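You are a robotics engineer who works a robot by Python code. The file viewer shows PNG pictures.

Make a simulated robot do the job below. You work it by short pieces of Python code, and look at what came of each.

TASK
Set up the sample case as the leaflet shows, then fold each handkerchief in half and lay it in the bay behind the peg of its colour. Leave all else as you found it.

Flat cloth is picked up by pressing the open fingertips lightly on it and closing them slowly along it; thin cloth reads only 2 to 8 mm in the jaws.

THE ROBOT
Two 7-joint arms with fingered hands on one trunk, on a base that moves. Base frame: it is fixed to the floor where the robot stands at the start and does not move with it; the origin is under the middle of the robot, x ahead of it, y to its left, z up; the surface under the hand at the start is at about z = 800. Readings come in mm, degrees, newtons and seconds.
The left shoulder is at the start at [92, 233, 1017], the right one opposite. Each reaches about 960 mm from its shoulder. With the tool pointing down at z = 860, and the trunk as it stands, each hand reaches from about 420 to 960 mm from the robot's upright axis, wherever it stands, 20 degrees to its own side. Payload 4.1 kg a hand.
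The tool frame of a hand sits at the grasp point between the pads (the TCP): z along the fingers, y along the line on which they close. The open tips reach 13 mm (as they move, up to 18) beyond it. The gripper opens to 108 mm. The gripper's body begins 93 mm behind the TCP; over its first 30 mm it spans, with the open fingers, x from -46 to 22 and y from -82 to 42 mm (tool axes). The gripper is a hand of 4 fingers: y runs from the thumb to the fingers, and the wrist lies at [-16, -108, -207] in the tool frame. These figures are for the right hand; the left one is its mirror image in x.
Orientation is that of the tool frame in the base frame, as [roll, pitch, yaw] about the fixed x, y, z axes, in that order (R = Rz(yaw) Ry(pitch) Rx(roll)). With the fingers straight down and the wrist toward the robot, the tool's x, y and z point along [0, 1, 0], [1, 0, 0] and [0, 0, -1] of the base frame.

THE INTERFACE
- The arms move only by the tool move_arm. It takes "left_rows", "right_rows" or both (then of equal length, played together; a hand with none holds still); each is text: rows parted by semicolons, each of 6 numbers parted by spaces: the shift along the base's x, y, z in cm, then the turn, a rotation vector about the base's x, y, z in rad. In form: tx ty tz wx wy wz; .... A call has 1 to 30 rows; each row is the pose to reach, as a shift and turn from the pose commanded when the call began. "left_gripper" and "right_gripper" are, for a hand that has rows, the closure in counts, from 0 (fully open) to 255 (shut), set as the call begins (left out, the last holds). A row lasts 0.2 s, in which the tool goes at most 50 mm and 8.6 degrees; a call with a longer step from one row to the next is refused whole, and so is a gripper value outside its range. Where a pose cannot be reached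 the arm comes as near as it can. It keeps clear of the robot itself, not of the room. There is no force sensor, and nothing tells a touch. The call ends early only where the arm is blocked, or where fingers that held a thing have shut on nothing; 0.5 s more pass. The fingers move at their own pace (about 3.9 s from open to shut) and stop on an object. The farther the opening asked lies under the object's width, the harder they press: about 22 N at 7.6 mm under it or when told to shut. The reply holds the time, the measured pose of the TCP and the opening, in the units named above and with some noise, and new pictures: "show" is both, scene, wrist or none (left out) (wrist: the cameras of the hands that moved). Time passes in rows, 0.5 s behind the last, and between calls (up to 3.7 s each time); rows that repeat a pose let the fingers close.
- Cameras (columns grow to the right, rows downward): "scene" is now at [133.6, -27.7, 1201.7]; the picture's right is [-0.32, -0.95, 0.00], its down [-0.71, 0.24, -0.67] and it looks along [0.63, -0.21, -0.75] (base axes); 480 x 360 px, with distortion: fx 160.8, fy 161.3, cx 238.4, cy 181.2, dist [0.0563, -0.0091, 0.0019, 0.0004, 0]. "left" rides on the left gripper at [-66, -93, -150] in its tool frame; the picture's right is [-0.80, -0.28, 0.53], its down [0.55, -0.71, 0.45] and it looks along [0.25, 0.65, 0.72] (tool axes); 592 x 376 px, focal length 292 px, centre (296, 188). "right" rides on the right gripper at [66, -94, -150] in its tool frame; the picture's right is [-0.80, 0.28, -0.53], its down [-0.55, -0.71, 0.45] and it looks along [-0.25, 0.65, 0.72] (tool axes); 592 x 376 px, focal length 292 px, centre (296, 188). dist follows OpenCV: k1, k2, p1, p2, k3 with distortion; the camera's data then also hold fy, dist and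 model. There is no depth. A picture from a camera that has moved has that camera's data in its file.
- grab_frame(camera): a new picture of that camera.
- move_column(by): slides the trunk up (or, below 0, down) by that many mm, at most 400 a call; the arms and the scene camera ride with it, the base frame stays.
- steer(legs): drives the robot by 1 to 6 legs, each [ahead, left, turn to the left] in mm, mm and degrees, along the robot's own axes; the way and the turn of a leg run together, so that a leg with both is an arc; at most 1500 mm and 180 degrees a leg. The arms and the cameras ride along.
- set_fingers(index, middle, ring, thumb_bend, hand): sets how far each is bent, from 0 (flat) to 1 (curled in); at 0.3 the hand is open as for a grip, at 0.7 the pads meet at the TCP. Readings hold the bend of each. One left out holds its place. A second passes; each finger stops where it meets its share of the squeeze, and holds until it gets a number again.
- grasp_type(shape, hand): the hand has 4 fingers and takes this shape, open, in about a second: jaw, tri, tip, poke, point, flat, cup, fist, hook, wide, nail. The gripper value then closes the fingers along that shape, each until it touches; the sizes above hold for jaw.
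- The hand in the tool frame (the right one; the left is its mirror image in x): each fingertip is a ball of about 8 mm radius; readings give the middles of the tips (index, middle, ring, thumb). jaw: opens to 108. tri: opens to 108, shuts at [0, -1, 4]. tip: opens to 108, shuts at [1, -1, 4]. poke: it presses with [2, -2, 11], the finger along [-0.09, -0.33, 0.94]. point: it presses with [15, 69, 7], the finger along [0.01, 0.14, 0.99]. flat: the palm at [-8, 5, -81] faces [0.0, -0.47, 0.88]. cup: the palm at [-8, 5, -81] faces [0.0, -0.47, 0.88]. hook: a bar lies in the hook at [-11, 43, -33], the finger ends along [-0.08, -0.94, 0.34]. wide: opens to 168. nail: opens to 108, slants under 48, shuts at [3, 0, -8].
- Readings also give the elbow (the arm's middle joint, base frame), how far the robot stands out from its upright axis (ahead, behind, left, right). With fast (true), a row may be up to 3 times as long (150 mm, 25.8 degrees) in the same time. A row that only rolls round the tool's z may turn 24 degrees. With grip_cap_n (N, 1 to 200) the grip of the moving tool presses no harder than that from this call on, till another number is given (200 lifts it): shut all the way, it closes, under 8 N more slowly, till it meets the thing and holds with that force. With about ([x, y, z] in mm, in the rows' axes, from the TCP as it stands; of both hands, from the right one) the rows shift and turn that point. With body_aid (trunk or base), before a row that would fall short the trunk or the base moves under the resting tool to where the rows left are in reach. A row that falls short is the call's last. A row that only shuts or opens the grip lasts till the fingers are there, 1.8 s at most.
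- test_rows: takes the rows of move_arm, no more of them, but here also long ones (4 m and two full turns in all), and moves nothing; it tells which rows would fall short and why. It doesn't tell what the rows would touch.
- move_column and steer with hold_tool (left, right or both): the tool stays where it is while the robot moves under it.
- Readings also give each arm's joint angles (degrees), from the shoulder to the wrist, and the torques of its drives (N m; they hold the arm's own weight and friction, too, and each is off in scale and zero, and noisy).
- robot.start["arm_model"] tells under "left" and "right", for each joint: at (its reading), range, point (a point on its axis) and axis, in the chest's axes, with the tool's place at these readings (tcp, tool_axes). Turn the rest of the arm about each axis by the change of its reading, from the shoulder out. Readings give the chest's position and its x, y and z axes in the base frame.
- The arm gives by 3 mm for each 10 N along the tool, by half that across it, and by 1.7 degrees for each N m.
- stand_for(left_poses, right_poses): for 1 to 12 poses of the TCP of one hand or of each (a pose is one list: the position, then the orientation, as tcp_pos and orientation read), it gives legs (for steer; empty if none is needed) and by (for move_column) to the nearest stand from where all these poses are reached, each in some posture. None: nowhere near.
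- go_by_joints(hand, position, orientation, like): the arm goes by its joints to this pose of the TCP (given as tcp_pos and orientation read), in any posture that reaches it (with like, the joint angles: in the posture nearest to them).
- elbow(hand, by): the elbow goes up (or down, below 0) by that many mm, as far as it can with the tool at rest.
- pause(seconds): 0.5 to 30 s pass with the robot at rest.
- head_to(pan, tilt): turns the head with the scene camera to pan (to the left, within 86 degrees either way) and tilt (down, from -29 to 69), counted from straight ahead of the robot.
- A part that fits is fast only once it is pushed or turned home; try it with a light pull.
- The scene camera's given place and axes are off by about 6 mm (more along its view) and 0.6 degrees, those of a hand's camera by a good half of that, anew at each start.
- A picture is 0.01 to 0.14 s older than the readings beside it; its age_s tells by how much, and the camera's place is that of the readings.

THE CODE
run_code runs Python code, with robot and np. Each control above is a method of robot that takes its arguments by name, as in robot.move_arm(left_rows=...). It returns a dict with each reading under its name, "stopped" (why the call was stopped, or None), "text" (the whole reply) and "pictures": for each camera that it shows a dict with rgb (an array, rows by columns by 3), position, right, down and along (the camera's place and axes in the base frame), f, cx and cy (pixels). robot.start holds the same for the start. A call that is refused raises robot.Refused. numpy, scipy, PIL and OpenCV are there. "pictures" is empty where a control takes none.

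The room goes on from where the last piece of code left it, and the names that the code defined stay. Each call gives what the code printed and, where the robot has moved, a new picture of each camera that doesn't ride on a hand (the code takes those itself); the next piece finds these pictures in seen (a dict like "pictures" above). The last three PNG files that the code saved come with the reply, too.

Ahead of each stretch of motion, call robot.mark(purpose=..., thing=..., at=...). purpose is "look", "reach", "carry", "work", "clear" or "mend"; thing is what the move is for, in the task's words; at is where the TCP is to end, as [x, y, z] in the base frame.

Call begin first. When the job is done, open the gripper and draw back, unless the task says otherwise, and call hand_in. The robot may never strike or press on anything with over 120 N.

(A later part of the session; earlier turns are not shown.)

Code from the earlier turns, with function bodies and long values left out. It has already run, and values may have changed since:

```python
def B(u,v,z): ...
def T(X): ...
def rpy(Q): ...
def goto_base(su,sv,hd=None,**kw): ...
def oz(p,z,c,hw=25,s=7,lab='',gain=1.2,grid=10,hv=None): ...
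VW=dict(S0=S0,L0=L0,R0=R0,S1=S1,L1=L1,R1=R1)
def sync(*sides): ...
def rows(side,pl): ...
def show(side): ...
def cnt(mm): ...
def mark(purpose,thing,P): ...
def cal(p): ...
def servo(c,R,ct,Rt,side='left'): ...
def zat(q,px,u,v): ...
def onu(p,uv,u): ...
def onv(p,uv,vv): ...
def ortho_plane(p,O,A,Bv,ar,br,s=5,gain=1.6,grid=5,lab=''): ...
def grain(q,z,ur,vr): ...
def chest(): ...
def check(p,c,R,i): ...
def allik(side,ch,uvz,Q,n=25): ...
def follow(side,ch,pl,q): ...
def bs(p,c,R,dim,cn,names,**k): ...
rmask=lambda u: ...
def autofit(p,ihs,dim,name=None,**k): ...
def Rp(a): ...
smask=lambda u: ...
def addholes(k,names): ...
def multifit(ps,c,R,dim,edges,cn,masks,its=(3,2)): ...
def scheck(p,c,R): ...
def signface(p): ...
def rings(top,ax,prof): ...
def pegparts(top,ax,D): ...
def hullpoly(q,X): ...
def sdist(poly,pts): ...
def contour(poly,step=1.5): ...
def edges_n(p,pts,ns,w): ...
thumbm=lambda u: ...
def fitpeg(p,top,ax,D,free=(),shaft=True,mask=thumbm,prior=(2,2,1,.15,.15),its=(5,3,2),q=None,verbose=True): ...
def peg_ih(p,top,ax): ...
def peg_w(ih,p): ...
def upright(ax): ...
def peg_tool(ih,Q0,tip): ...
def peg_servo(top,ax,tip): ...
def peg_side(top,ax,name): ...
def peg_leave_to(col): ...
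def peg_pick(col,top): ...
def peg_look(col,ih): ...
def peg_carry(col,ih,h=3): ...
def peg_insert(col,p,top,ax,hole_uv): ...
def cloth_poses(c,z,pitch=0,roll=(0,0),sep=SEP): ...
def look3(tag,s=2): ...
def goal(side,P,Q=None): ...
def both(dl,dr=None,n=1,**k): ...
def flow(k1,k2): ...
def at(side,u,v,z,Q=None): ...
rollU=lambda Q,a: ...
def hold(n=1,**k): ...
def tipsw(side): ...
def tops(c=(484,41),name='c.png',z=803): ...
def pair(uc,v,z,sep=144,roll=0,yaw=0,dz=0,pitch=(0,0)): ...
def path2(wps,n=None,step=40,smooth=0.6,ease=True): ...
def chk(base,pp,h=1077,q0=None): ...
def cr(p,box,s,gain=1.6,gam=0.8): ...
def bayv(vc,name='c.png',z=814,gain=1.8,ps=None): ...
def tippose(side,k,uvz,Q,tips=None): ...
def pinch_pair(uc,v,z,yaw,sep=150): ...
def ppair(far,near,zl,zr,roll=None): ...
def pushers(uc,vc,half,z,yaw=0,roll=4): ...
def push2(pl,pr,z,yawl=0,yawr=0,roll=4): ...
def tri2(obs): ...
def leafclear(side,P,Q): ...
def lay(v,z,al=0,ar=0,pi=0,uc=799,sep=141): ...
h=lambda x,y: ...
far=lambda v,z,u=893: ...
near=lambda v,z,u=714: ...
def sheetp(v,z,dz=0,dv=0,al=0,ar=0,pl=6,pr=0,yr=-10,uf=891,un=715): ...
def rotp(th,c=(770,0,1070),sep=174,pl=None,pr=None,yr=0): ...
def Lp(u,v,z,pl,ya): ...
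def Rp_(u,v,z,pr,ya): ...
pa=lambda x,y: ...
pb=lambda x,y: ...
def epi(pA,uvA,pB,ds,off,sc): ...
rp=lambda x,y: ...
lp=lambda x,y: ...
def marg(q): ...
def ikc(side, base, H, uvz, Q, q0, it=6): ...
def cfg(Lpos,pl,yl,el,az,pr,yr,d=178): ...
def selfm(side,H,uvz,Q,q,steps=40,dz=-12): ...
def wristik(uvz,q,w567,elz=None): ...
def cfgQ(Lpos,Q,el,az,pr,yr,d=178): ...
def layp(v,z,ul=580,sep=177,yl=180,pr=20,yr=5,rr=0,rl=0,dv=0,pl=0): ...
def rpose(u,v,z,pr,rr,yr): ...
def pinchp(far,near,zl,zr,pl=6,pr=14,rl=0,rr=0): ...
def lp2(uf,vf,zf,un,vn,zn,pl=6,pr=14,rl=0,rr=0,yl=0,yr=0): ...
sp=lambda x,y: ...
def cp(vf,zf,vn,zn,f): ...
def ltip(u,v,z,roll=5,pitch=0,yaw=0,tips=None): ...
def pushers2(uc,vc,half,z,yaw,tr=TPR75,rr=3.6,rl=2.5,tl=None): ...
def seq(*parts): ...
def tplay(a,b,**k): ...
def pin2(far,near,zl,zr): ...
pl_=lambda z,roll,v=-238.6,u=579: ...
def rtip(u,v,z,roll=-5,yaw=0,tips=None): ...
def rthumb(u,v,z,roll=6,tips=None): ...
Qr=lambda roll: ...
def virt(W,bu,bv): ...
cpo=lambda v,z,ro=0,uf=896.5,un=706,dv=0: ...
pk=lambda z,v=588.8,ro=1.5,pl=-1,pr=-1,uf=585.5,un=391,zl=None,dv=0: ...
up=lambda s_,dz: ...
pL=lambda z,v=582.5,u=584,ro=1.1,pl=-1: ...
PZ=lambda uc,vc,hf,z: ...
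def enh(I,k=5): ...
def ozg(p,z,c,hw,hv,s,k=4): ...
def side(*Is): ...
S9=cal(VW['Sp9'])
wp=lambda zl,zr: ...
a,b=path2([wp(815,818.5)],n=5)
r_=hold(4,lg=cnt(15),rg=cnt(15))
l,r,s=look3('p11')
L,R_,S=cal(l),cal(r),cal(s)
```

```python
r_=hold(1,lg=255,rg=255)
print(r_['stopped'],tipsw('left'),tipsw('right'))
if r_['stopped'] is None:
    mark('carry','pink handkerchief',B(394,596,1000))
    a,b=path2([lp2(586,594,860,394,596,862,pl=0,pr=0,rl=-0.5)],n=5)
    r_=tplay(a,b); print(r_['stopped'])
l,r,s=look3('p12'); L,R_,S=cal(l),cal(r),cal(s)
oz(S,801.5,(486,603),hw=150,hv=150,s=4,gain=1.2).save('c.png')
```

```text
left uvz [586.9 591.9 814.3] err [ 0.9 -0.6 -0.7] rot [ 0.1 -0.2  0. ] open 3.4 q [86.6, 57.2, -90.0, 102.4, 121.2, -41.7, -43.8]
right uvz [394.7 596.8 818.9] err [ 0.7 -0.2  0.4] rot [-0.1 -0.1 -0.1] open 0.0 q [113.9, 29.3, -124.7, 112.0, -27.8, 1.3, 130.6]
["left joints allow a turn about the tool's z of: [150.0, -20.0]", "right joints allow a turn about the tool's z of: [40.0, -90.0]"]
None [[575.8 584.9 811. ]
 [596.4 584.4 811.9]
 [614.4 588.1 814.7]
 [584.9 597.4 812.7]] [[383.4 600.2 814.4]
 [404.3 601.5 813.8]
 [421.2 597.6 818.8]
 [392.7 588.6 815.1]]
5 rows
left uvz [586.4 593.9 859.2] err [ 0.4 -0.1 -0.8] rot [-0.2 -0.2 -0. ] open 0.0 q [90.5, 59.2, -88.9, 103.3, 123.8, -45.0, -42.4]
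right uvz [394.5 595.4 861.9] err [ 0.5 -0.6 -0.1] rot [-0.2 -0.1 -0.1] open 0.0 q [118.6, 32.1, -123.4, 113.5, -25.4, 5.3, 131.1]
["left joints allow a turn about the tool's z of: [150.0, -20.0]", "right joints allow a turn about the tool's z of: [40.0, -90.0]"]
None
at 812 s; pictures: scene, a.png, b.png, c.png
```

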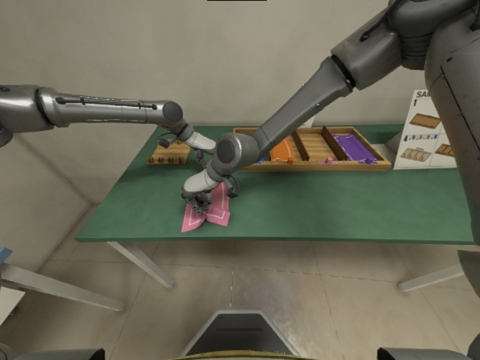

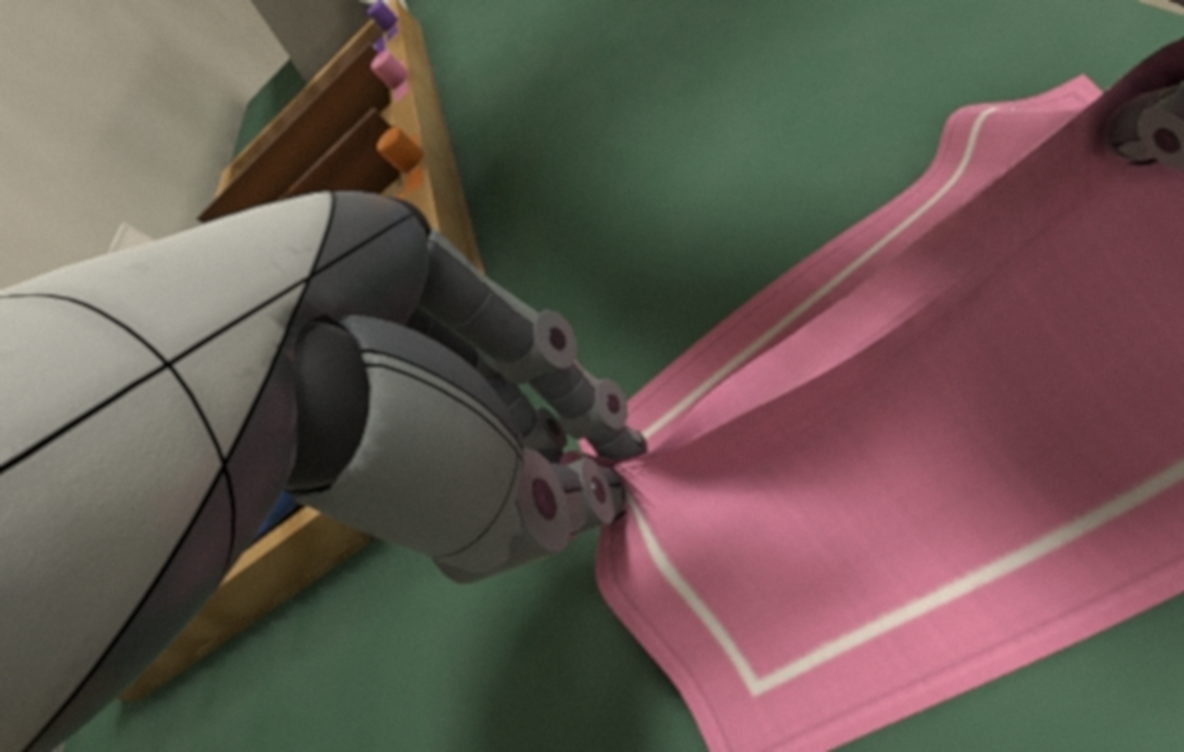

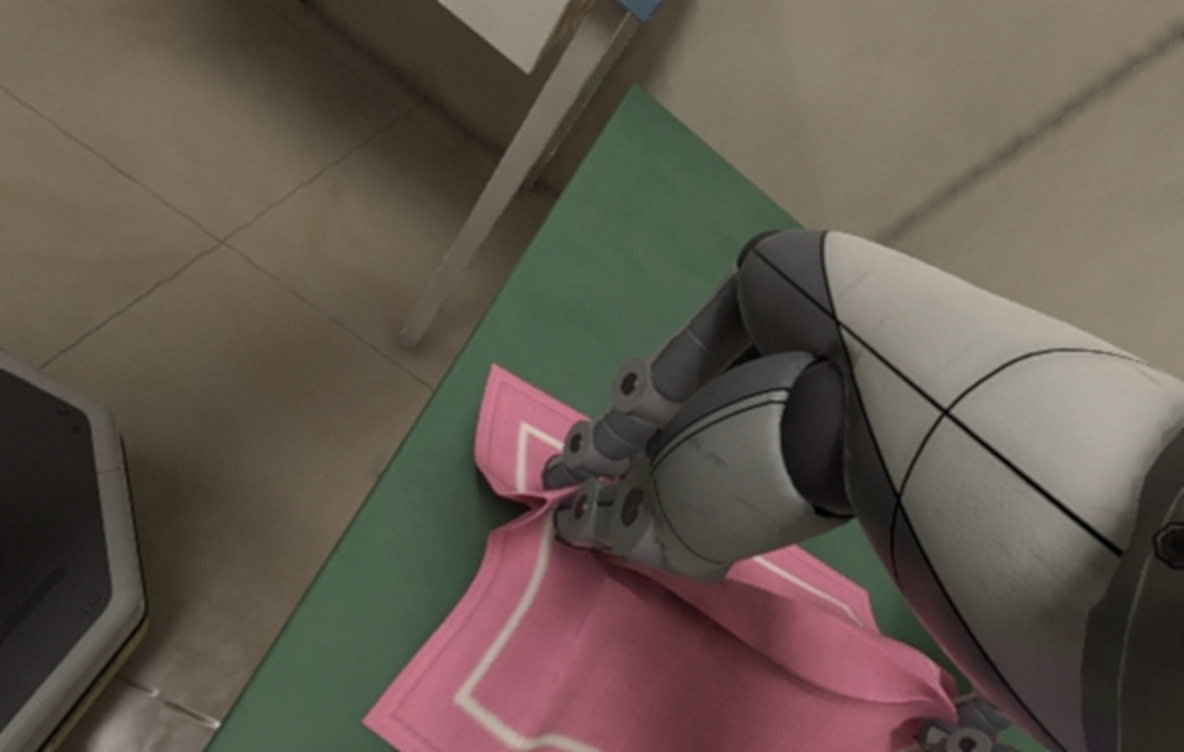

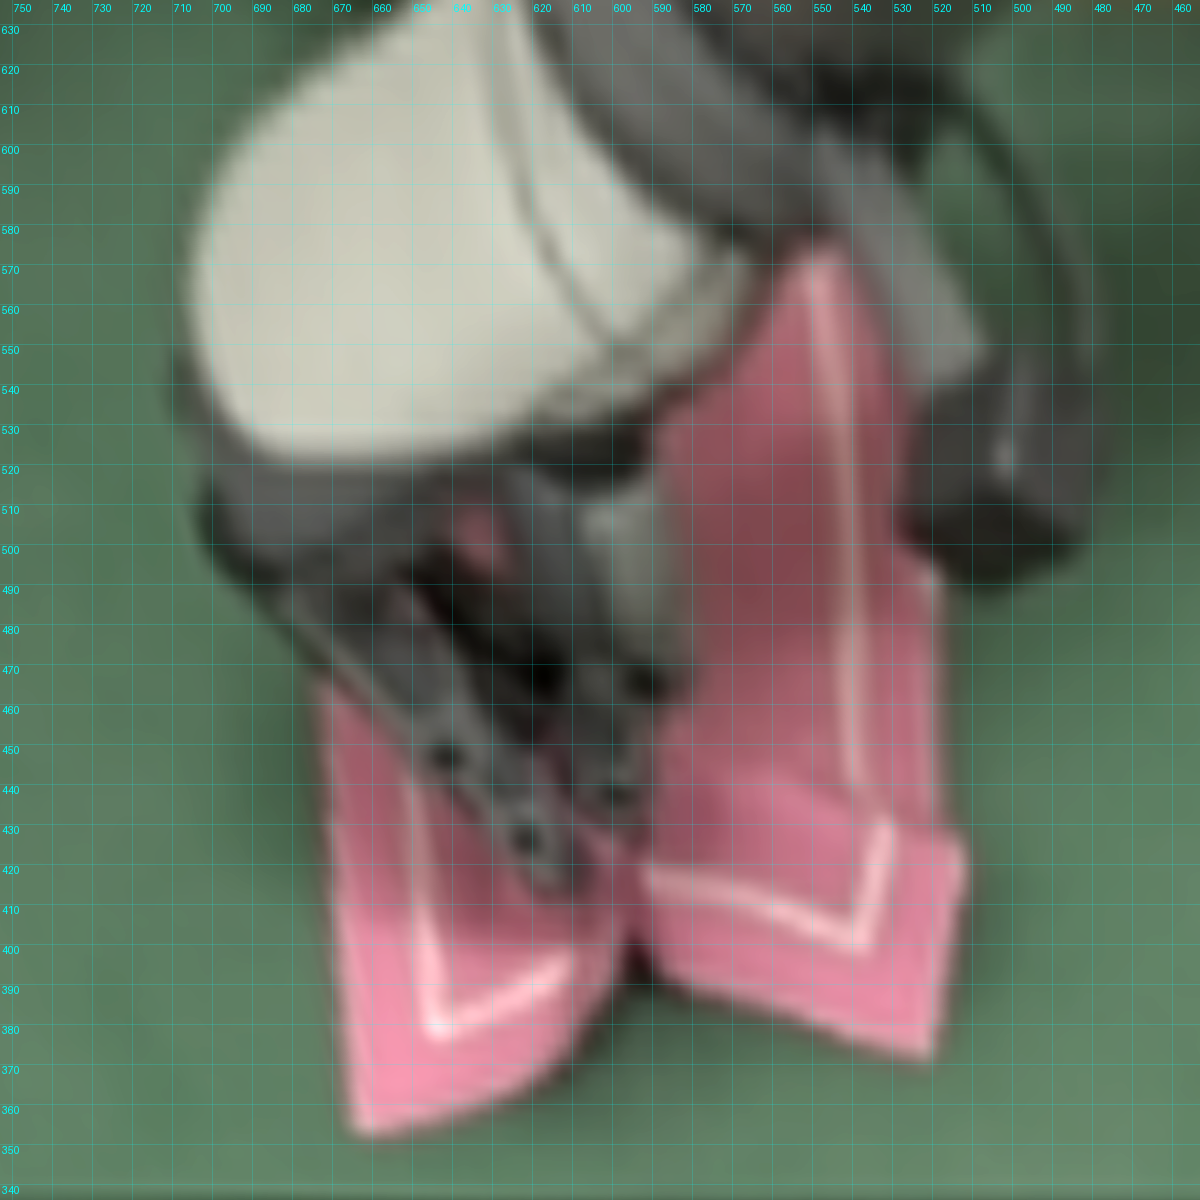

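```python
a,b=path2([lp2(586.5,594,930,394,595,930,pl=1,pr=1),lp2(587,594,1020,394,594,1020,pl=4,pr=4)],n=9)
r_=tplay(a,b); print(r_['stopped'])
l,r,s=look3('p13'); L,R_,S=cal(l),cal(r),cal(s)
cr(s,(140,100,280,240),7,1.2).save('c.png')
```

```text
9 rows
left uvz [ 588.2  593.7 1019.7] err [ 1.2 -0.3 -0.3] rot [-0.3 -0.   0.1] open 0.0 q [102.8, 63.8, -82.7, 101.8, 130.0, -56.5, -38.4]
right uvz [ 394.6  593.6 1019.9] err [ 0.6 -0.4 -0.1] rot [0.  0.  0.1] open 0.0 q [133.4, 42.1, -117.2, 112.9, -23.8, 21.1, 137.6]
["left joints allow a turn about the tool's z of: [150.0, -100.0]", "right joints allow a turn about the tool's z of: [60.0, -90.0]"]
None
at 815 s; pictures: scene, a.png, b.png, c.png
```

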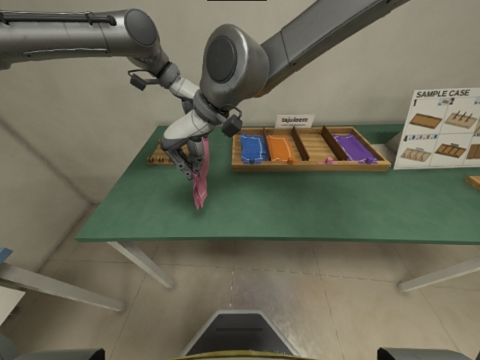

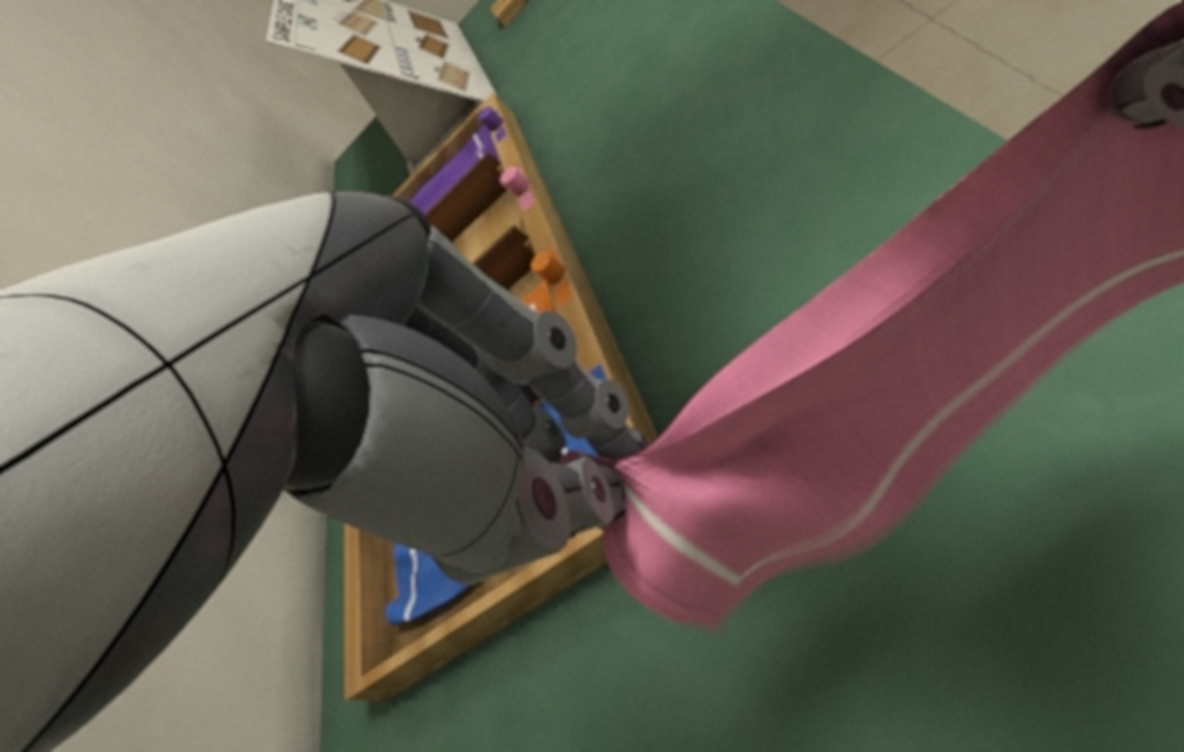

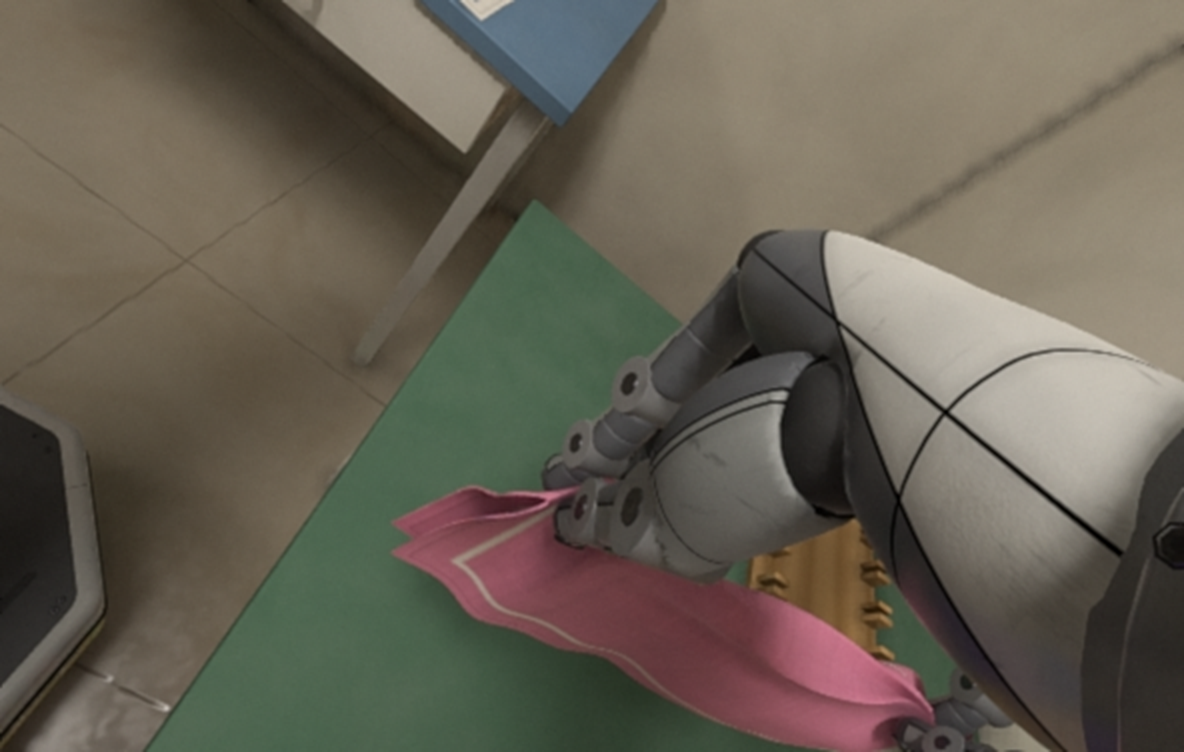

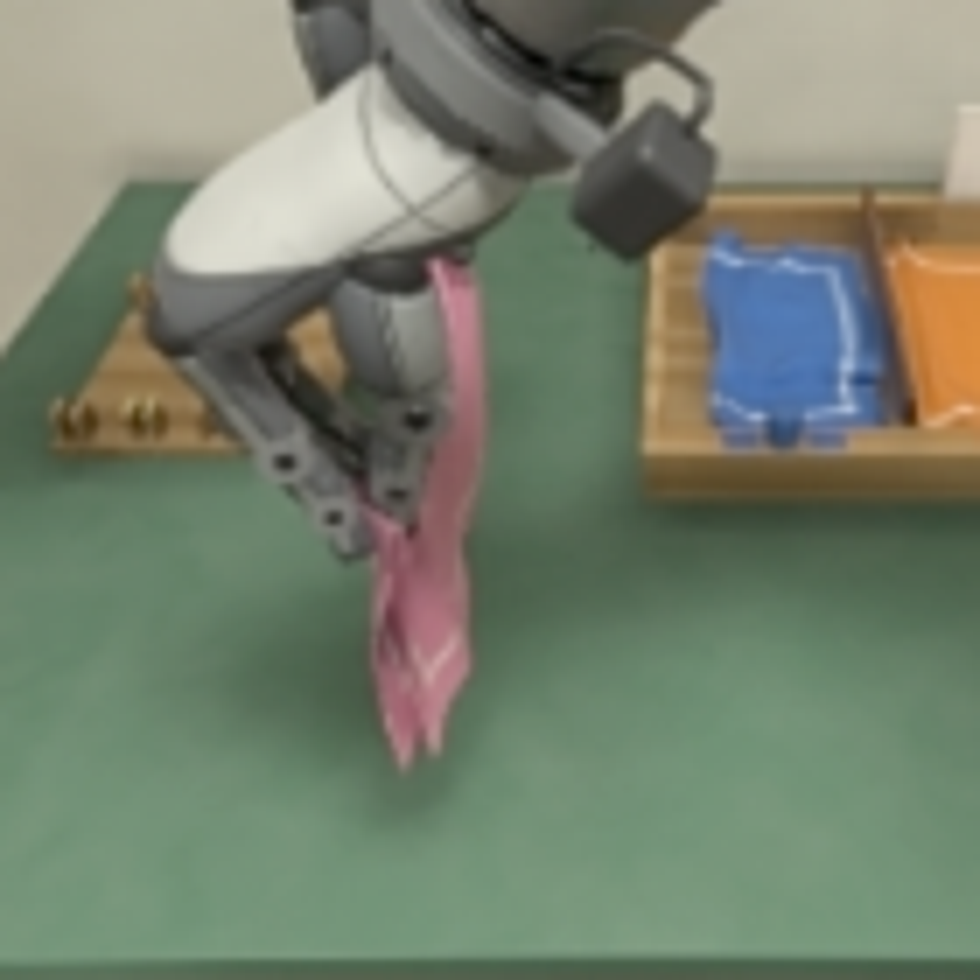

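```python
l,r,s=look3('p14'); L,R_,S=cal(l),cal(r),cal(s)
cr(s,(170,120,230,220),10,1.2).save('c.png')
print(tri2([(R_,h(392,522)),(S,(140+405/7-.5,100+770/7-.5))]),tri2([(R_,h(392,553)),(S,(140+435/7-.5,100+755/7-.5))]))
print([onv(L,h(715,630),v) for v in (600,610,620)])
cpp=lambda v,z,ro=0,uf=897,un=704,dv=0:lp2(uf,v+dv,z,un,v,z,pl=5,pr=4,rl=ro,rr=ro)
comb=[cpp(240,1020),cpp(182,950),cpp(140,912),cpp(90,847),cpp(56,842,-12)]
for bv in (110,130,150):
    W=virt(comb,122,bv)
    t=robot.test_rows(left_rows=rows('left',[w[0] for w in W]),right_rows=rows('right',[w[1] for w in W]))['text']
    print(bv,t.split('left fingertips')[0][:300])
print(leafclear('right',*comb[-1][1]),leafclear('left',*comb[-1][0]))
```

```text
(array([360.6, 594.1, 911. ]), [array([-0.2,  0.2]), array([-0.1, -0. ])]) (array([367.5, 583.1, 911. ]), [array([ 0.1, -0.2]), array([0.1, 0. ])])
[array([635.4, 600. , 852.8]), array([621.5, 610. , 887.5]), array([607.7, 620. , 922.2])]
110 every row is in reach

130 every row is in reach

150 every row is in reach

[143, 178, 174, 160, 183, 242, 191, 274] [347, 331, 263, 306, 281, 207, 268, 198]
at 815 s; pictures: scene, a.png, b.png, c.png
```

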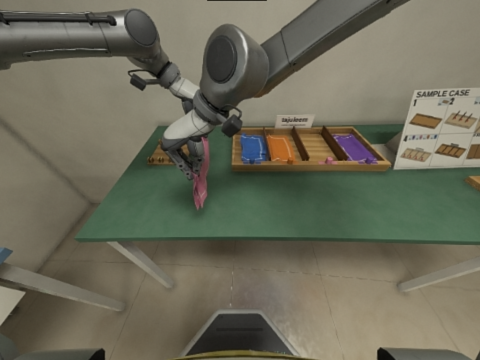

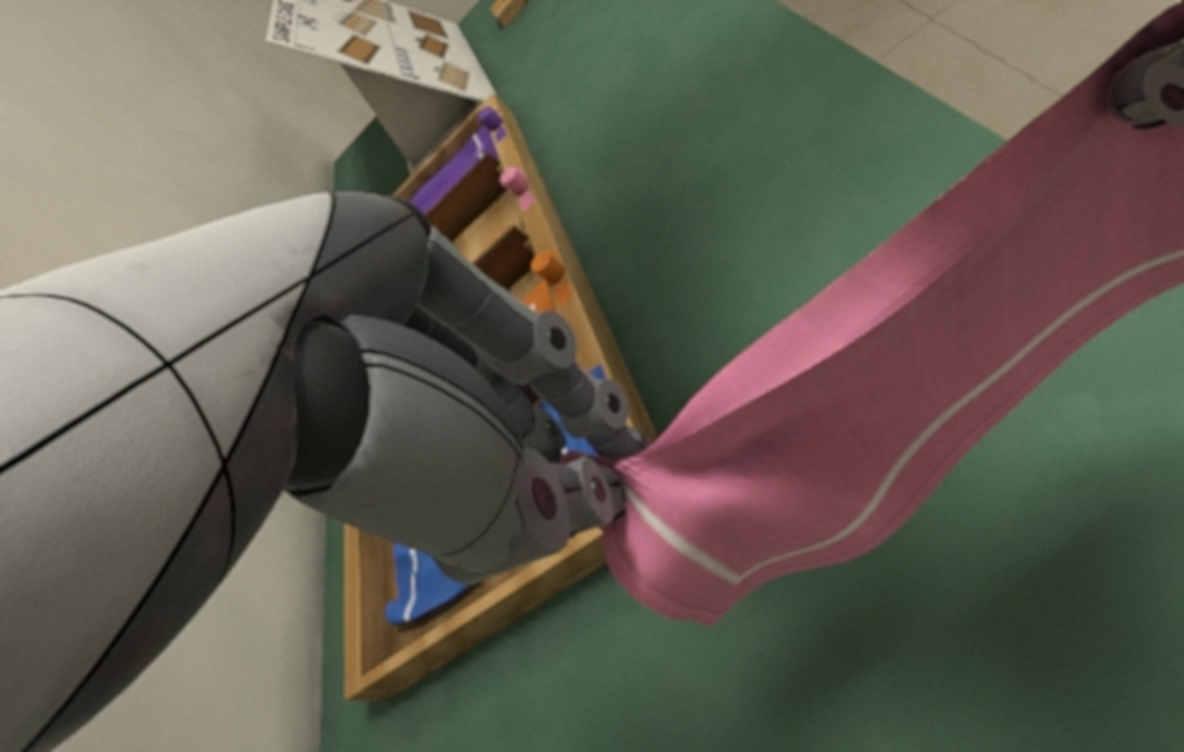

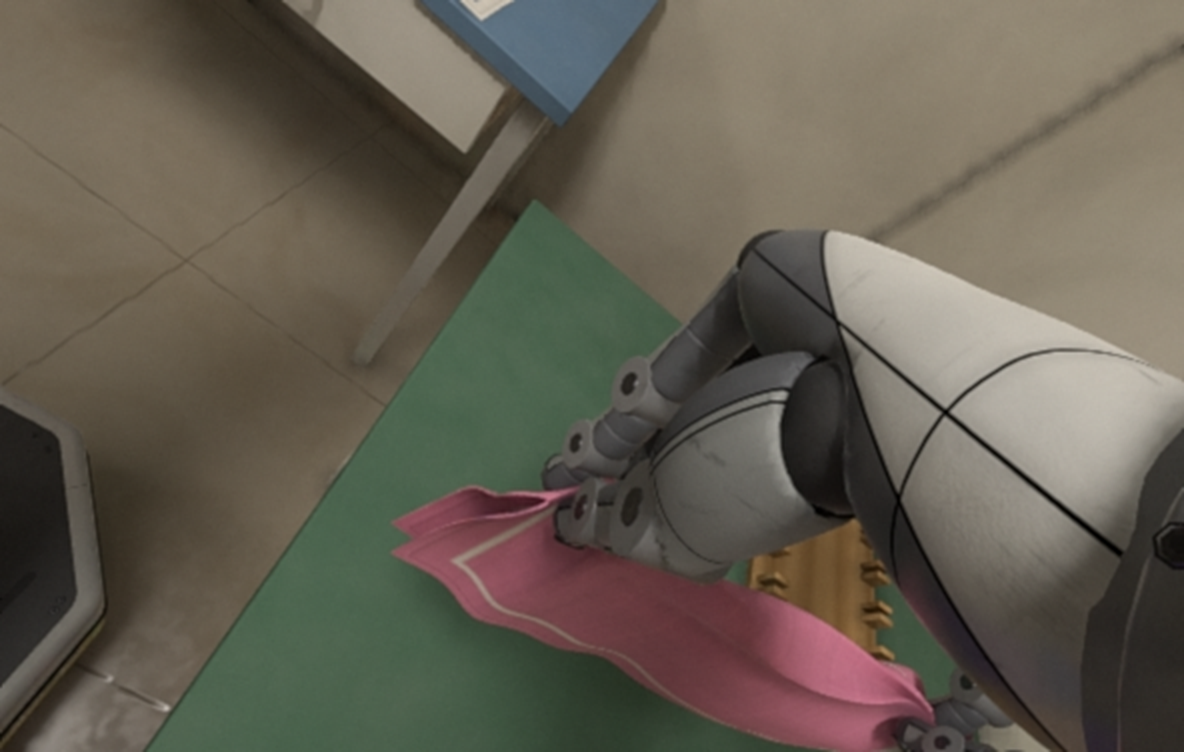

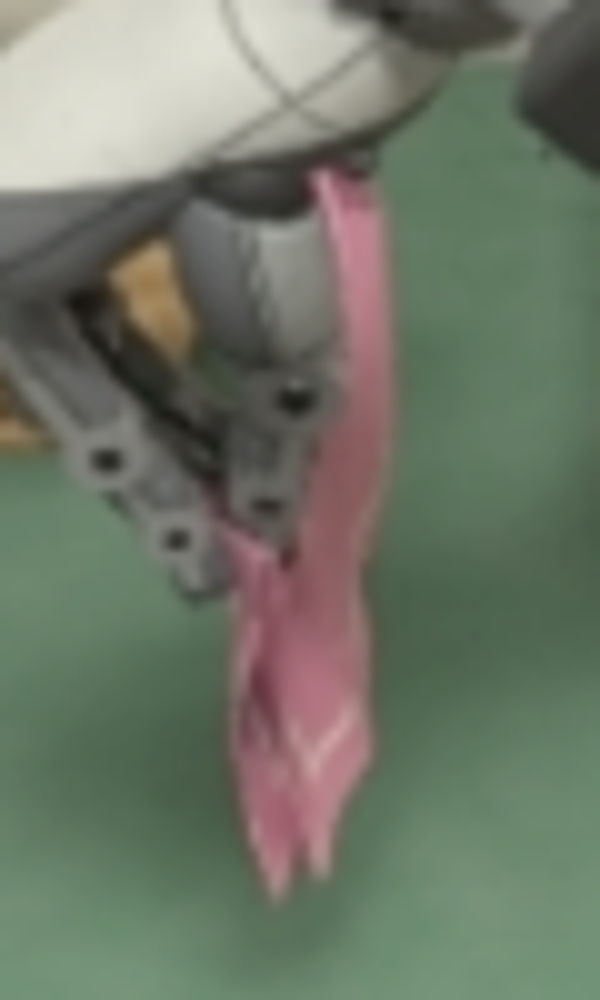

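```python
mark('carry','pink handkerchief',B(704,58,842))
goto_base(122,130)
sync(); show('left'); show('right')
l,r,s=look3('p15'); L,R_,S=cal(l),cal(r),cal(s)
oz(L,861,(790,130),hw=190,hv=190,s=3).save('a.png')
oz(S,861,(790,130),hw=190,hv=190,s=3).save('c.png')
```

```text
base [126.7 125.6] -21.1
left uvz [ 748.3  241.  1019.6] err [0. 0. 0.] rot [0. 0. 0.] open 0.0 q [102.8, 63.8, -82.7, 102.0, 130.0, -56.4, -38.4]
right uvz [ 555.   240.7 1019.7] err [0. 0. 0.] rot [0. 0. 0.] open 0.0 q [133.4, 42.1, -117.2, 113.0, -23.8, 21.0, 137.6]
at 819 s; pictures: scene, b.png, a.png, c.png
```

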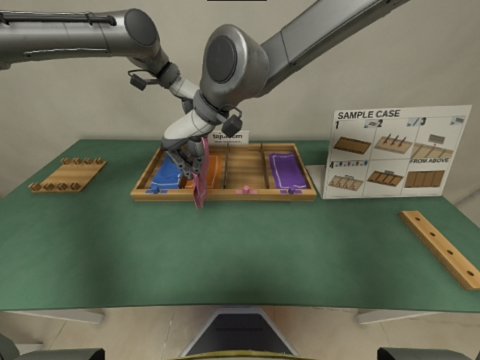

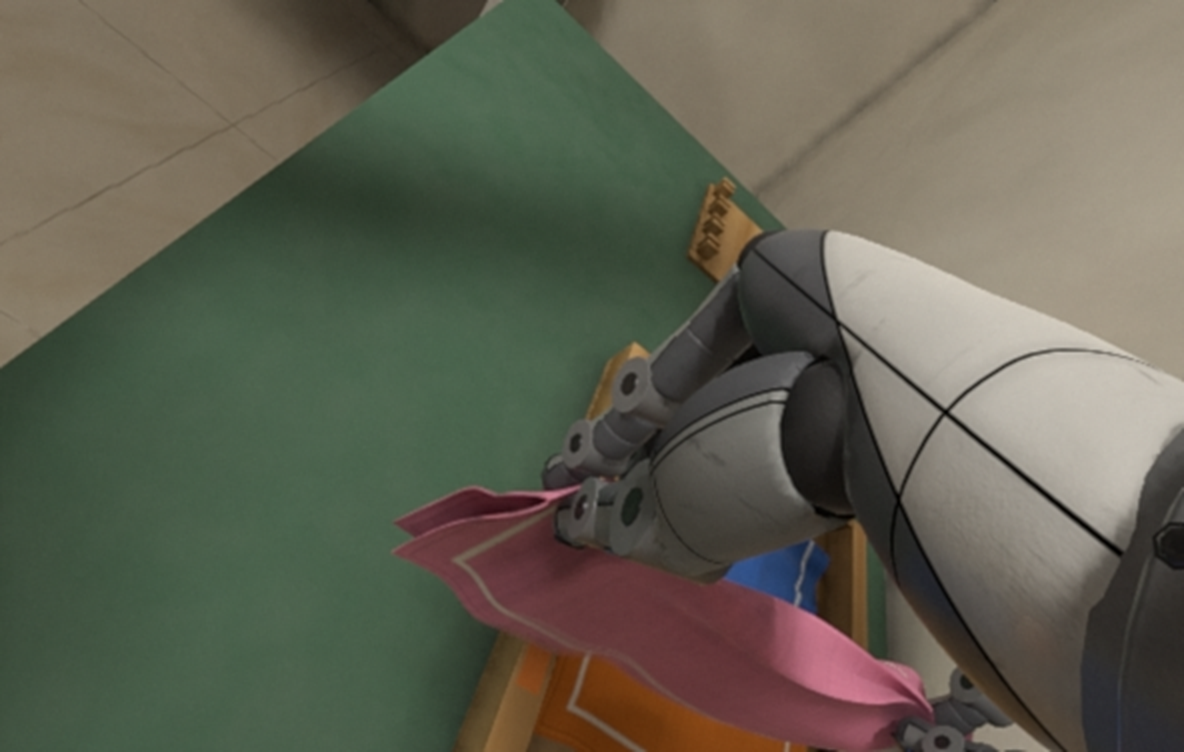

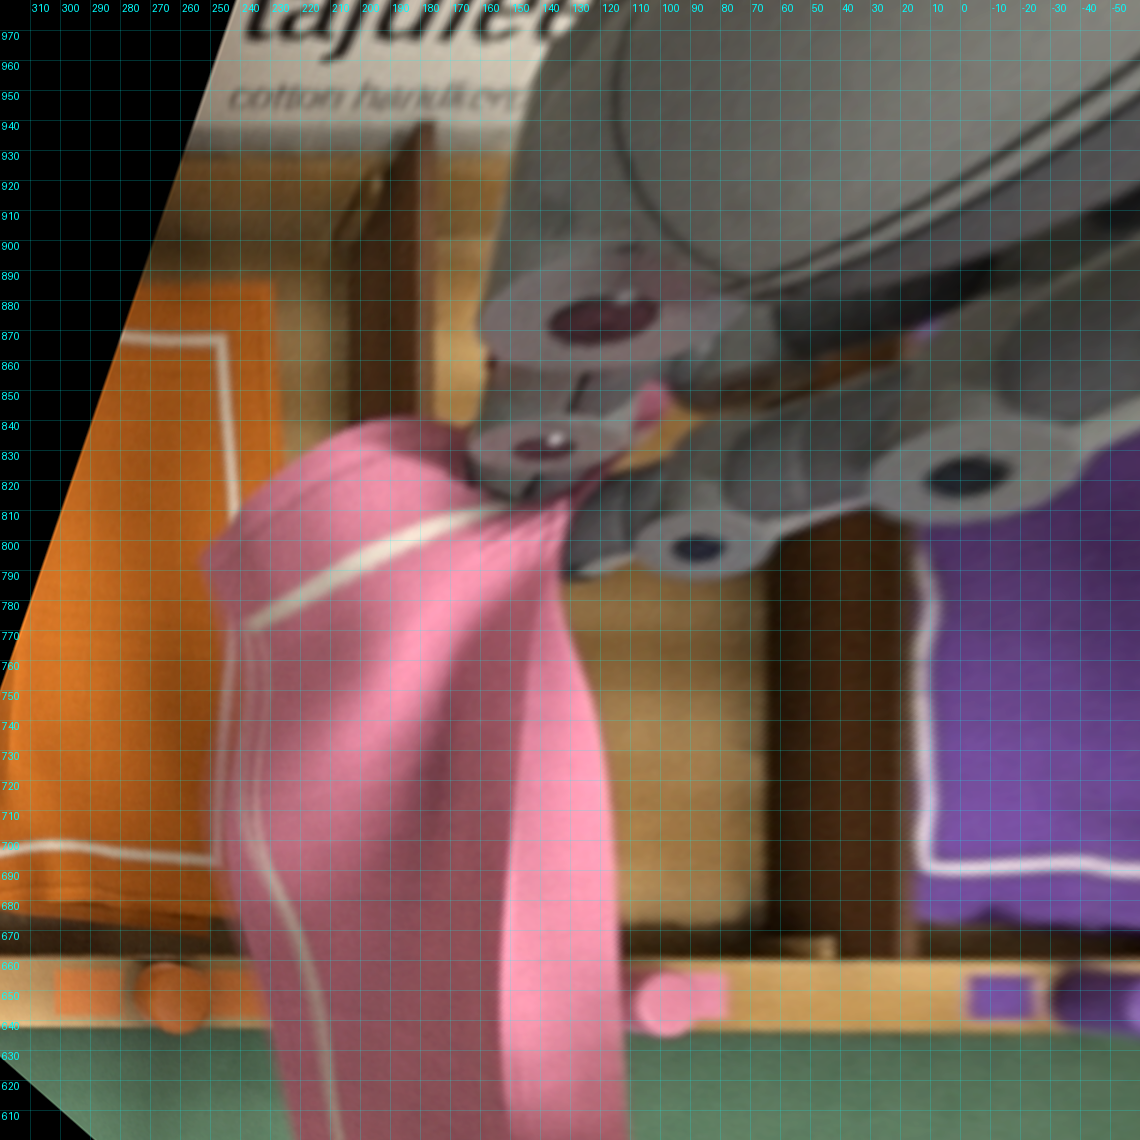

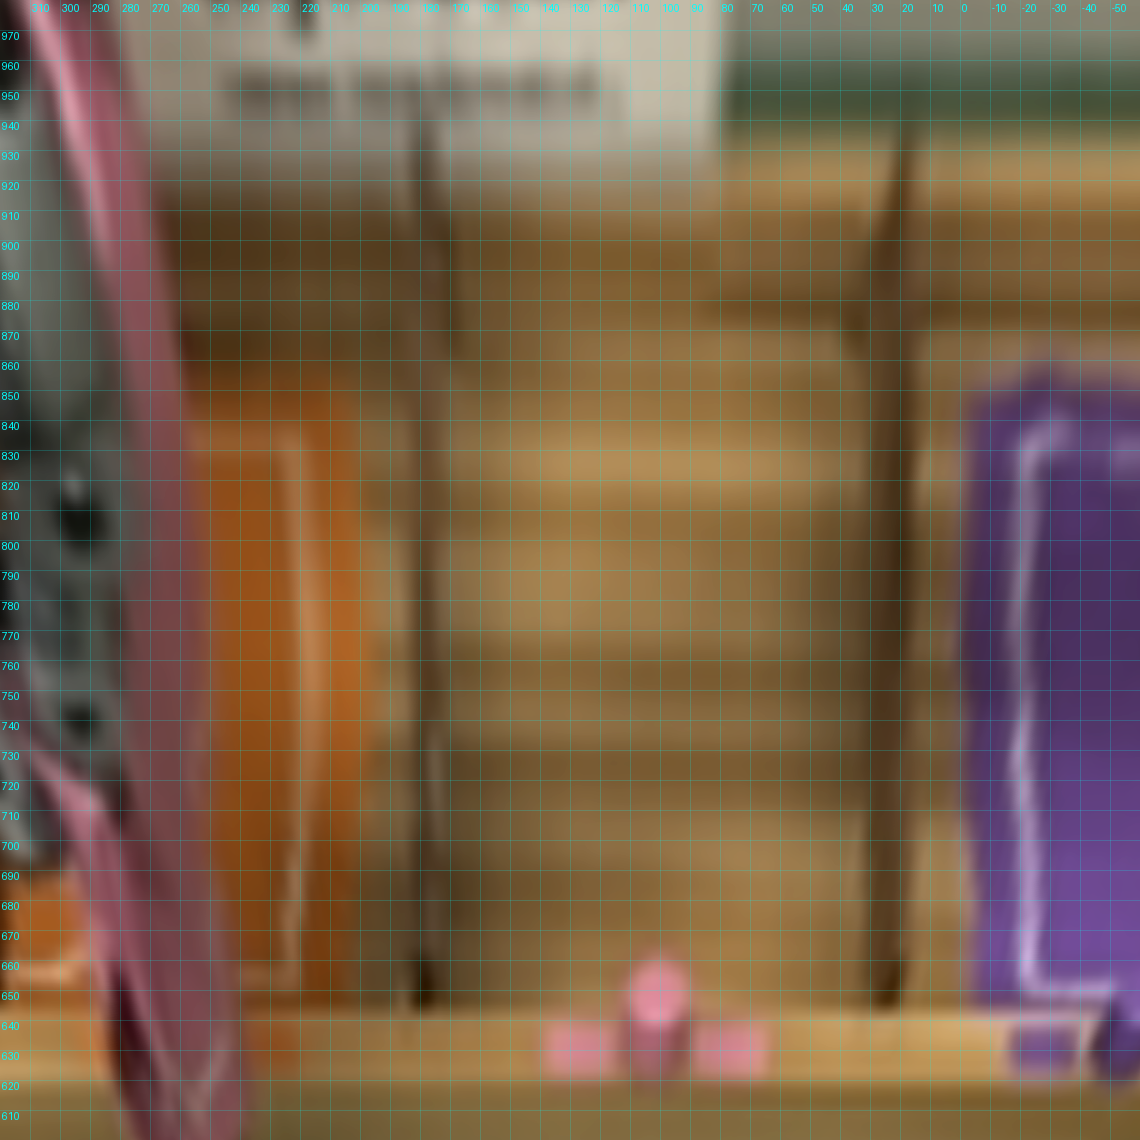

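```python
A,Bb=seq(([cpp(238,1015,uf=882,un=689),cpp(232,998),cpp(220,965)],dict(step=34,smooth=0.5)),
         ([cpp(178,926),cpp(140,888),cpp(116,856),cpp(100,843),cpp(86,838)],dict(step=17,smooth=0.6)))
r_=tplay(A,Bb)
print(r_['stopped'])
l,r,s=look3('p16'); L,R_,S=cal(l),cal(r),cal(s)
oz(S,811,(800,100),hw=150,hv=110,s=4,gain=1.2).save('c.png')
```

```text
21 rows
left uvz [896.9  85.9 838.3] err [-0.1 -0.1  0.3] rot [0.3 0.  0. ] open 0.0 q [90.2, 24.2, -81.5, 54.4, 122.0, -55.6, -53.5]
right uvz [704.3  85.8 837.9] err [ 0.3 -0.2 -0.1] rot [-0.   0.1  0.1] open 0.0 q [101.3, 51.4, -118.1, 98.3, -29.5, 25.7, 108.5]
["left joints allow a turn about the tool's z of: [10.0, -30.0]", "right joints allow a turn about the tool's z of: [180.0, -80.0]"]
None
at 825 s; pictures: scene, a.png, b.png, c.png
```

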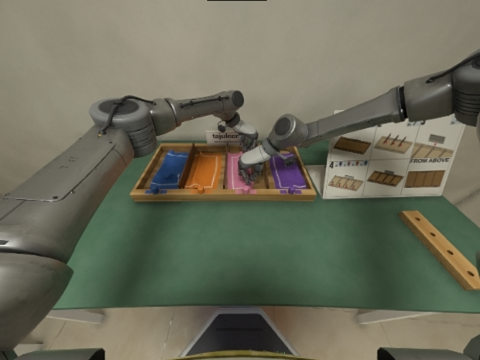

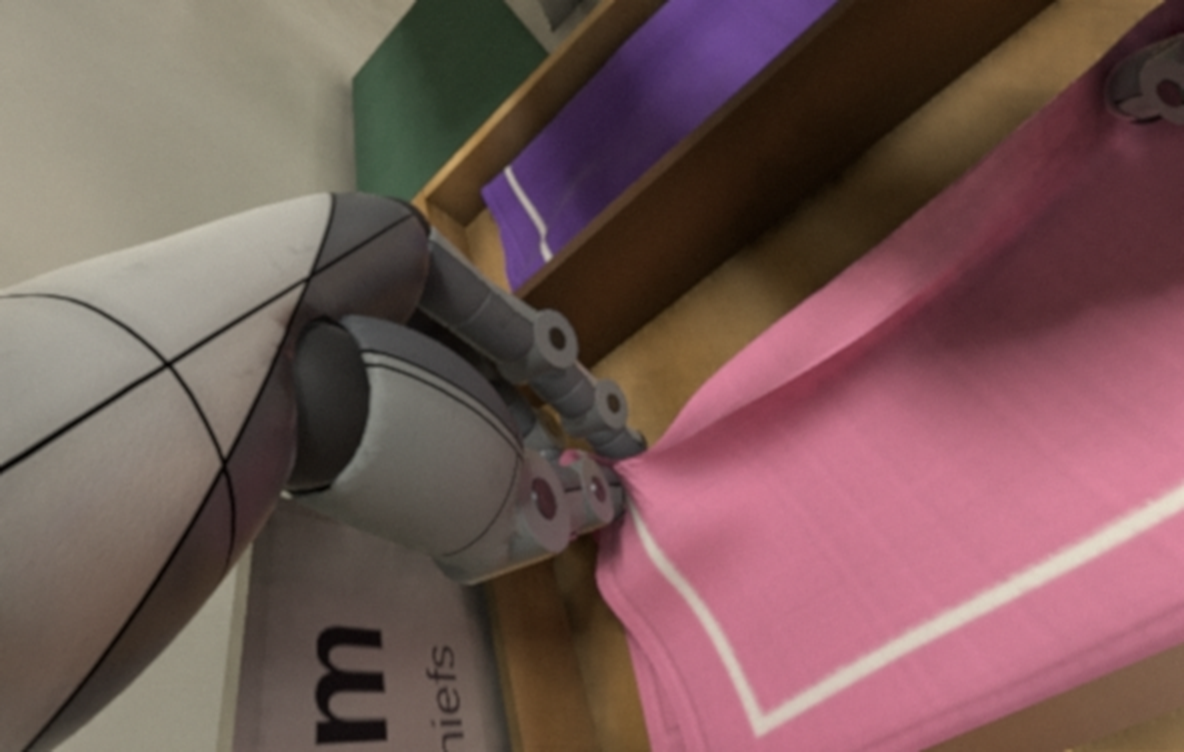

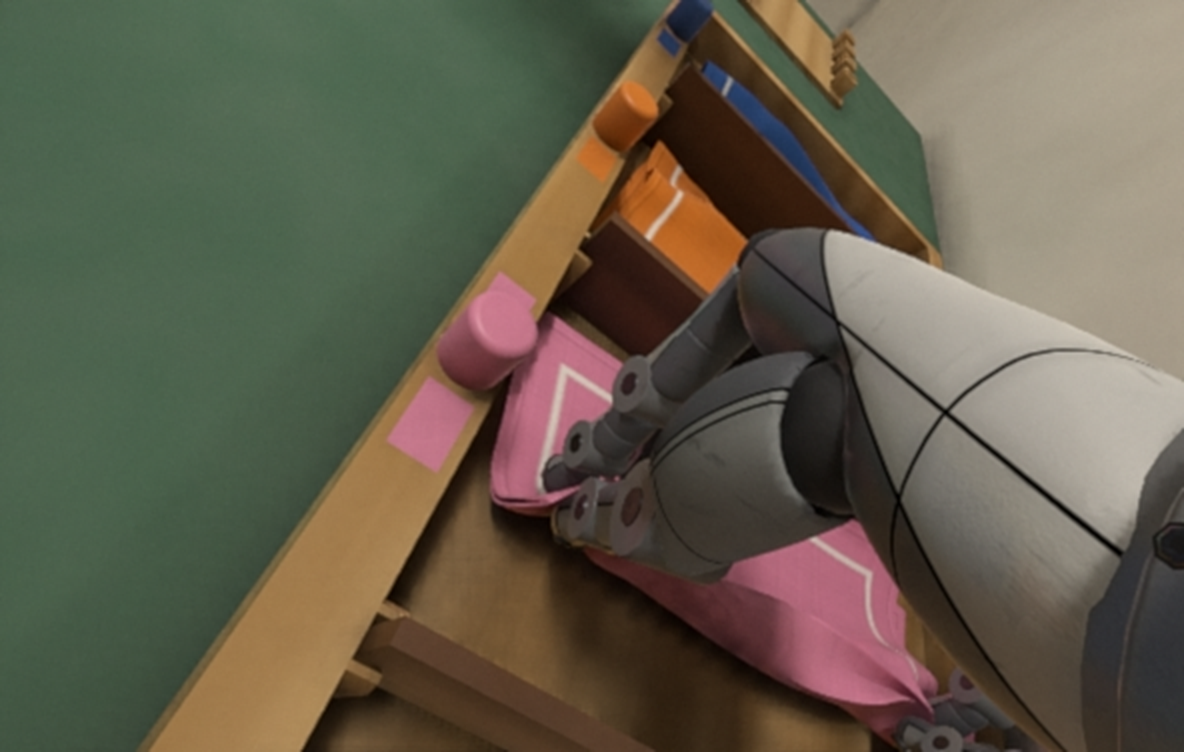

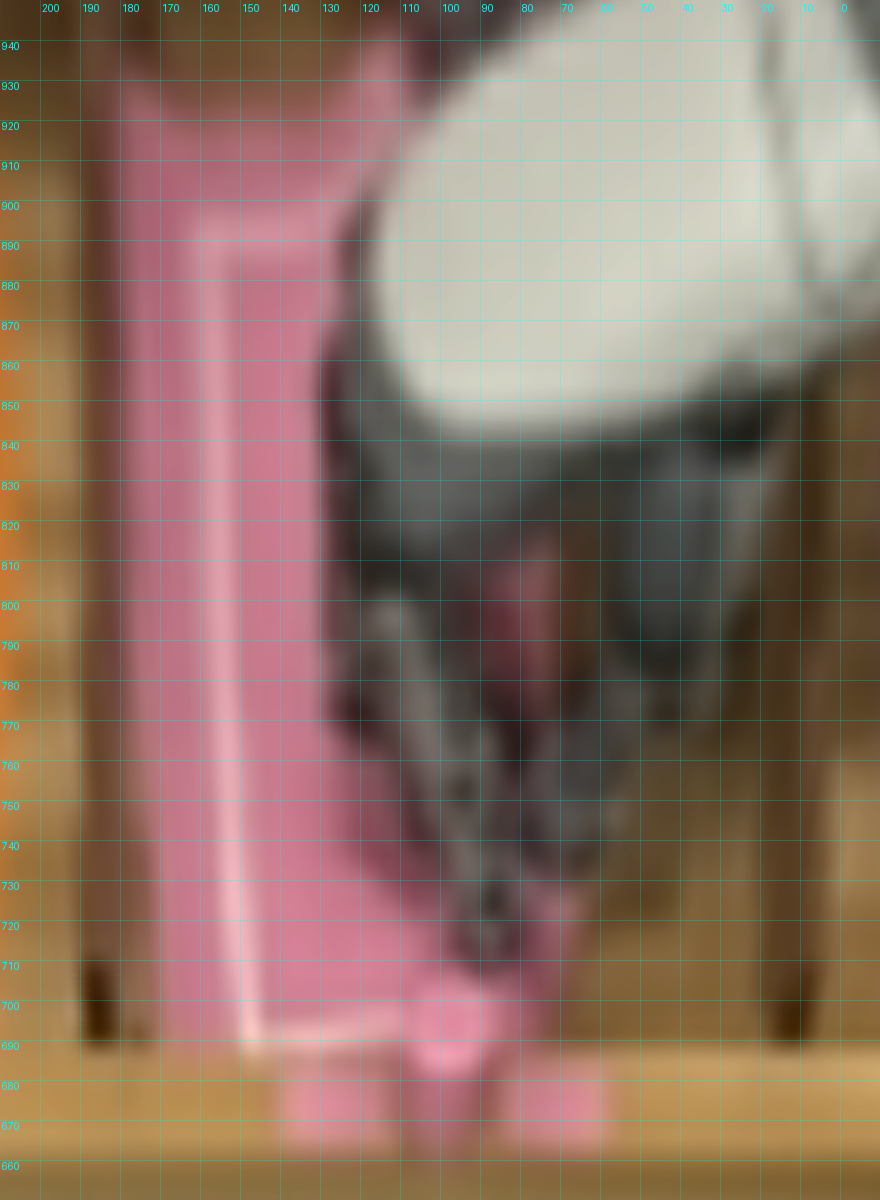

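```python
fin=lambda dv,dz,ro:cpp(70+dv,830+dz,ro,uf=897,un=705,dv=-6)
a,b=path2([fin(0,0,-6)],n=5)
r_=tplay(a,b); print(r_['stopped'])
l,r,s=look3('p17'); L,R_,S=cal(l),cal(r),cal(s)
oz(L,811,(800,100),hw=150,hv=100,s=4,gain=1.2).save('c.png')
mark('clear','pink handkerchief',B(705,90,935))
prof=[(0,0,-6),(1,1,-6),(2,3,-6),(3,7,-6),(3.5,14,-6),(4,26,-5),(6,44,-4),(11,68,-2),(17,92,-1),(20,104,0)]
W=[fin(*p) for p in prof]
r_=tplay([w[0] for w in W],[w[1] for w in W],lg=cnt(20),rg=cnt(20))
print(r_['stopped'])
l,r,s=look3('p18'); L,R_,S=cal(l),cal(r),cal(s)
```

```text
5 rows
left uvz [896.6  64.2 830.2] err [-0.4  0.2  0.2] rot [ 0.2  0.1 -0. ] open 0.0 q [88.0, 23.1, -79.0, 52.8, 125.2, -52.7, -57.2]
right uvz [705.6  69.6 830.3] err [ 0.6 -0.4  0.3] rot [ 0.  -0.2 -0.1] open 0.0 q [105.4, 49.3, -123.4, 97.5, -31.7, 26.6, 111.9]
["left joints allow a turn about the tool's z of: [10.0, -50.0]", "right joints allow a turn about the tool's z of: [30.0, -80.0]"]
None
10 rows
left uvz [897.3  83.3 934.8] err [ 0.3 -0.7  0.8] rot [ 0.   0.1 -0. ] open 19.5 q [97.3, 26.2, -79.4, 53.5, 125.0, -62.1, -51.0]
right uvz [705.1  89.7 934.1] err [ 0.1 -0.3  0.1] rot [0.2 0.  0. ] open 20.1 q [111.0, 54.6, -117.4, 98.7, -26.5, 33.5, 112.5]
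["left joints allow a turn about the tool's z of: [10.0, -50.0]", "right joints allow a turn about the tool's z of: [40.0, -70.0]"]
None
at 829 s; pictures: scene, c.png, a.png, b.png
```

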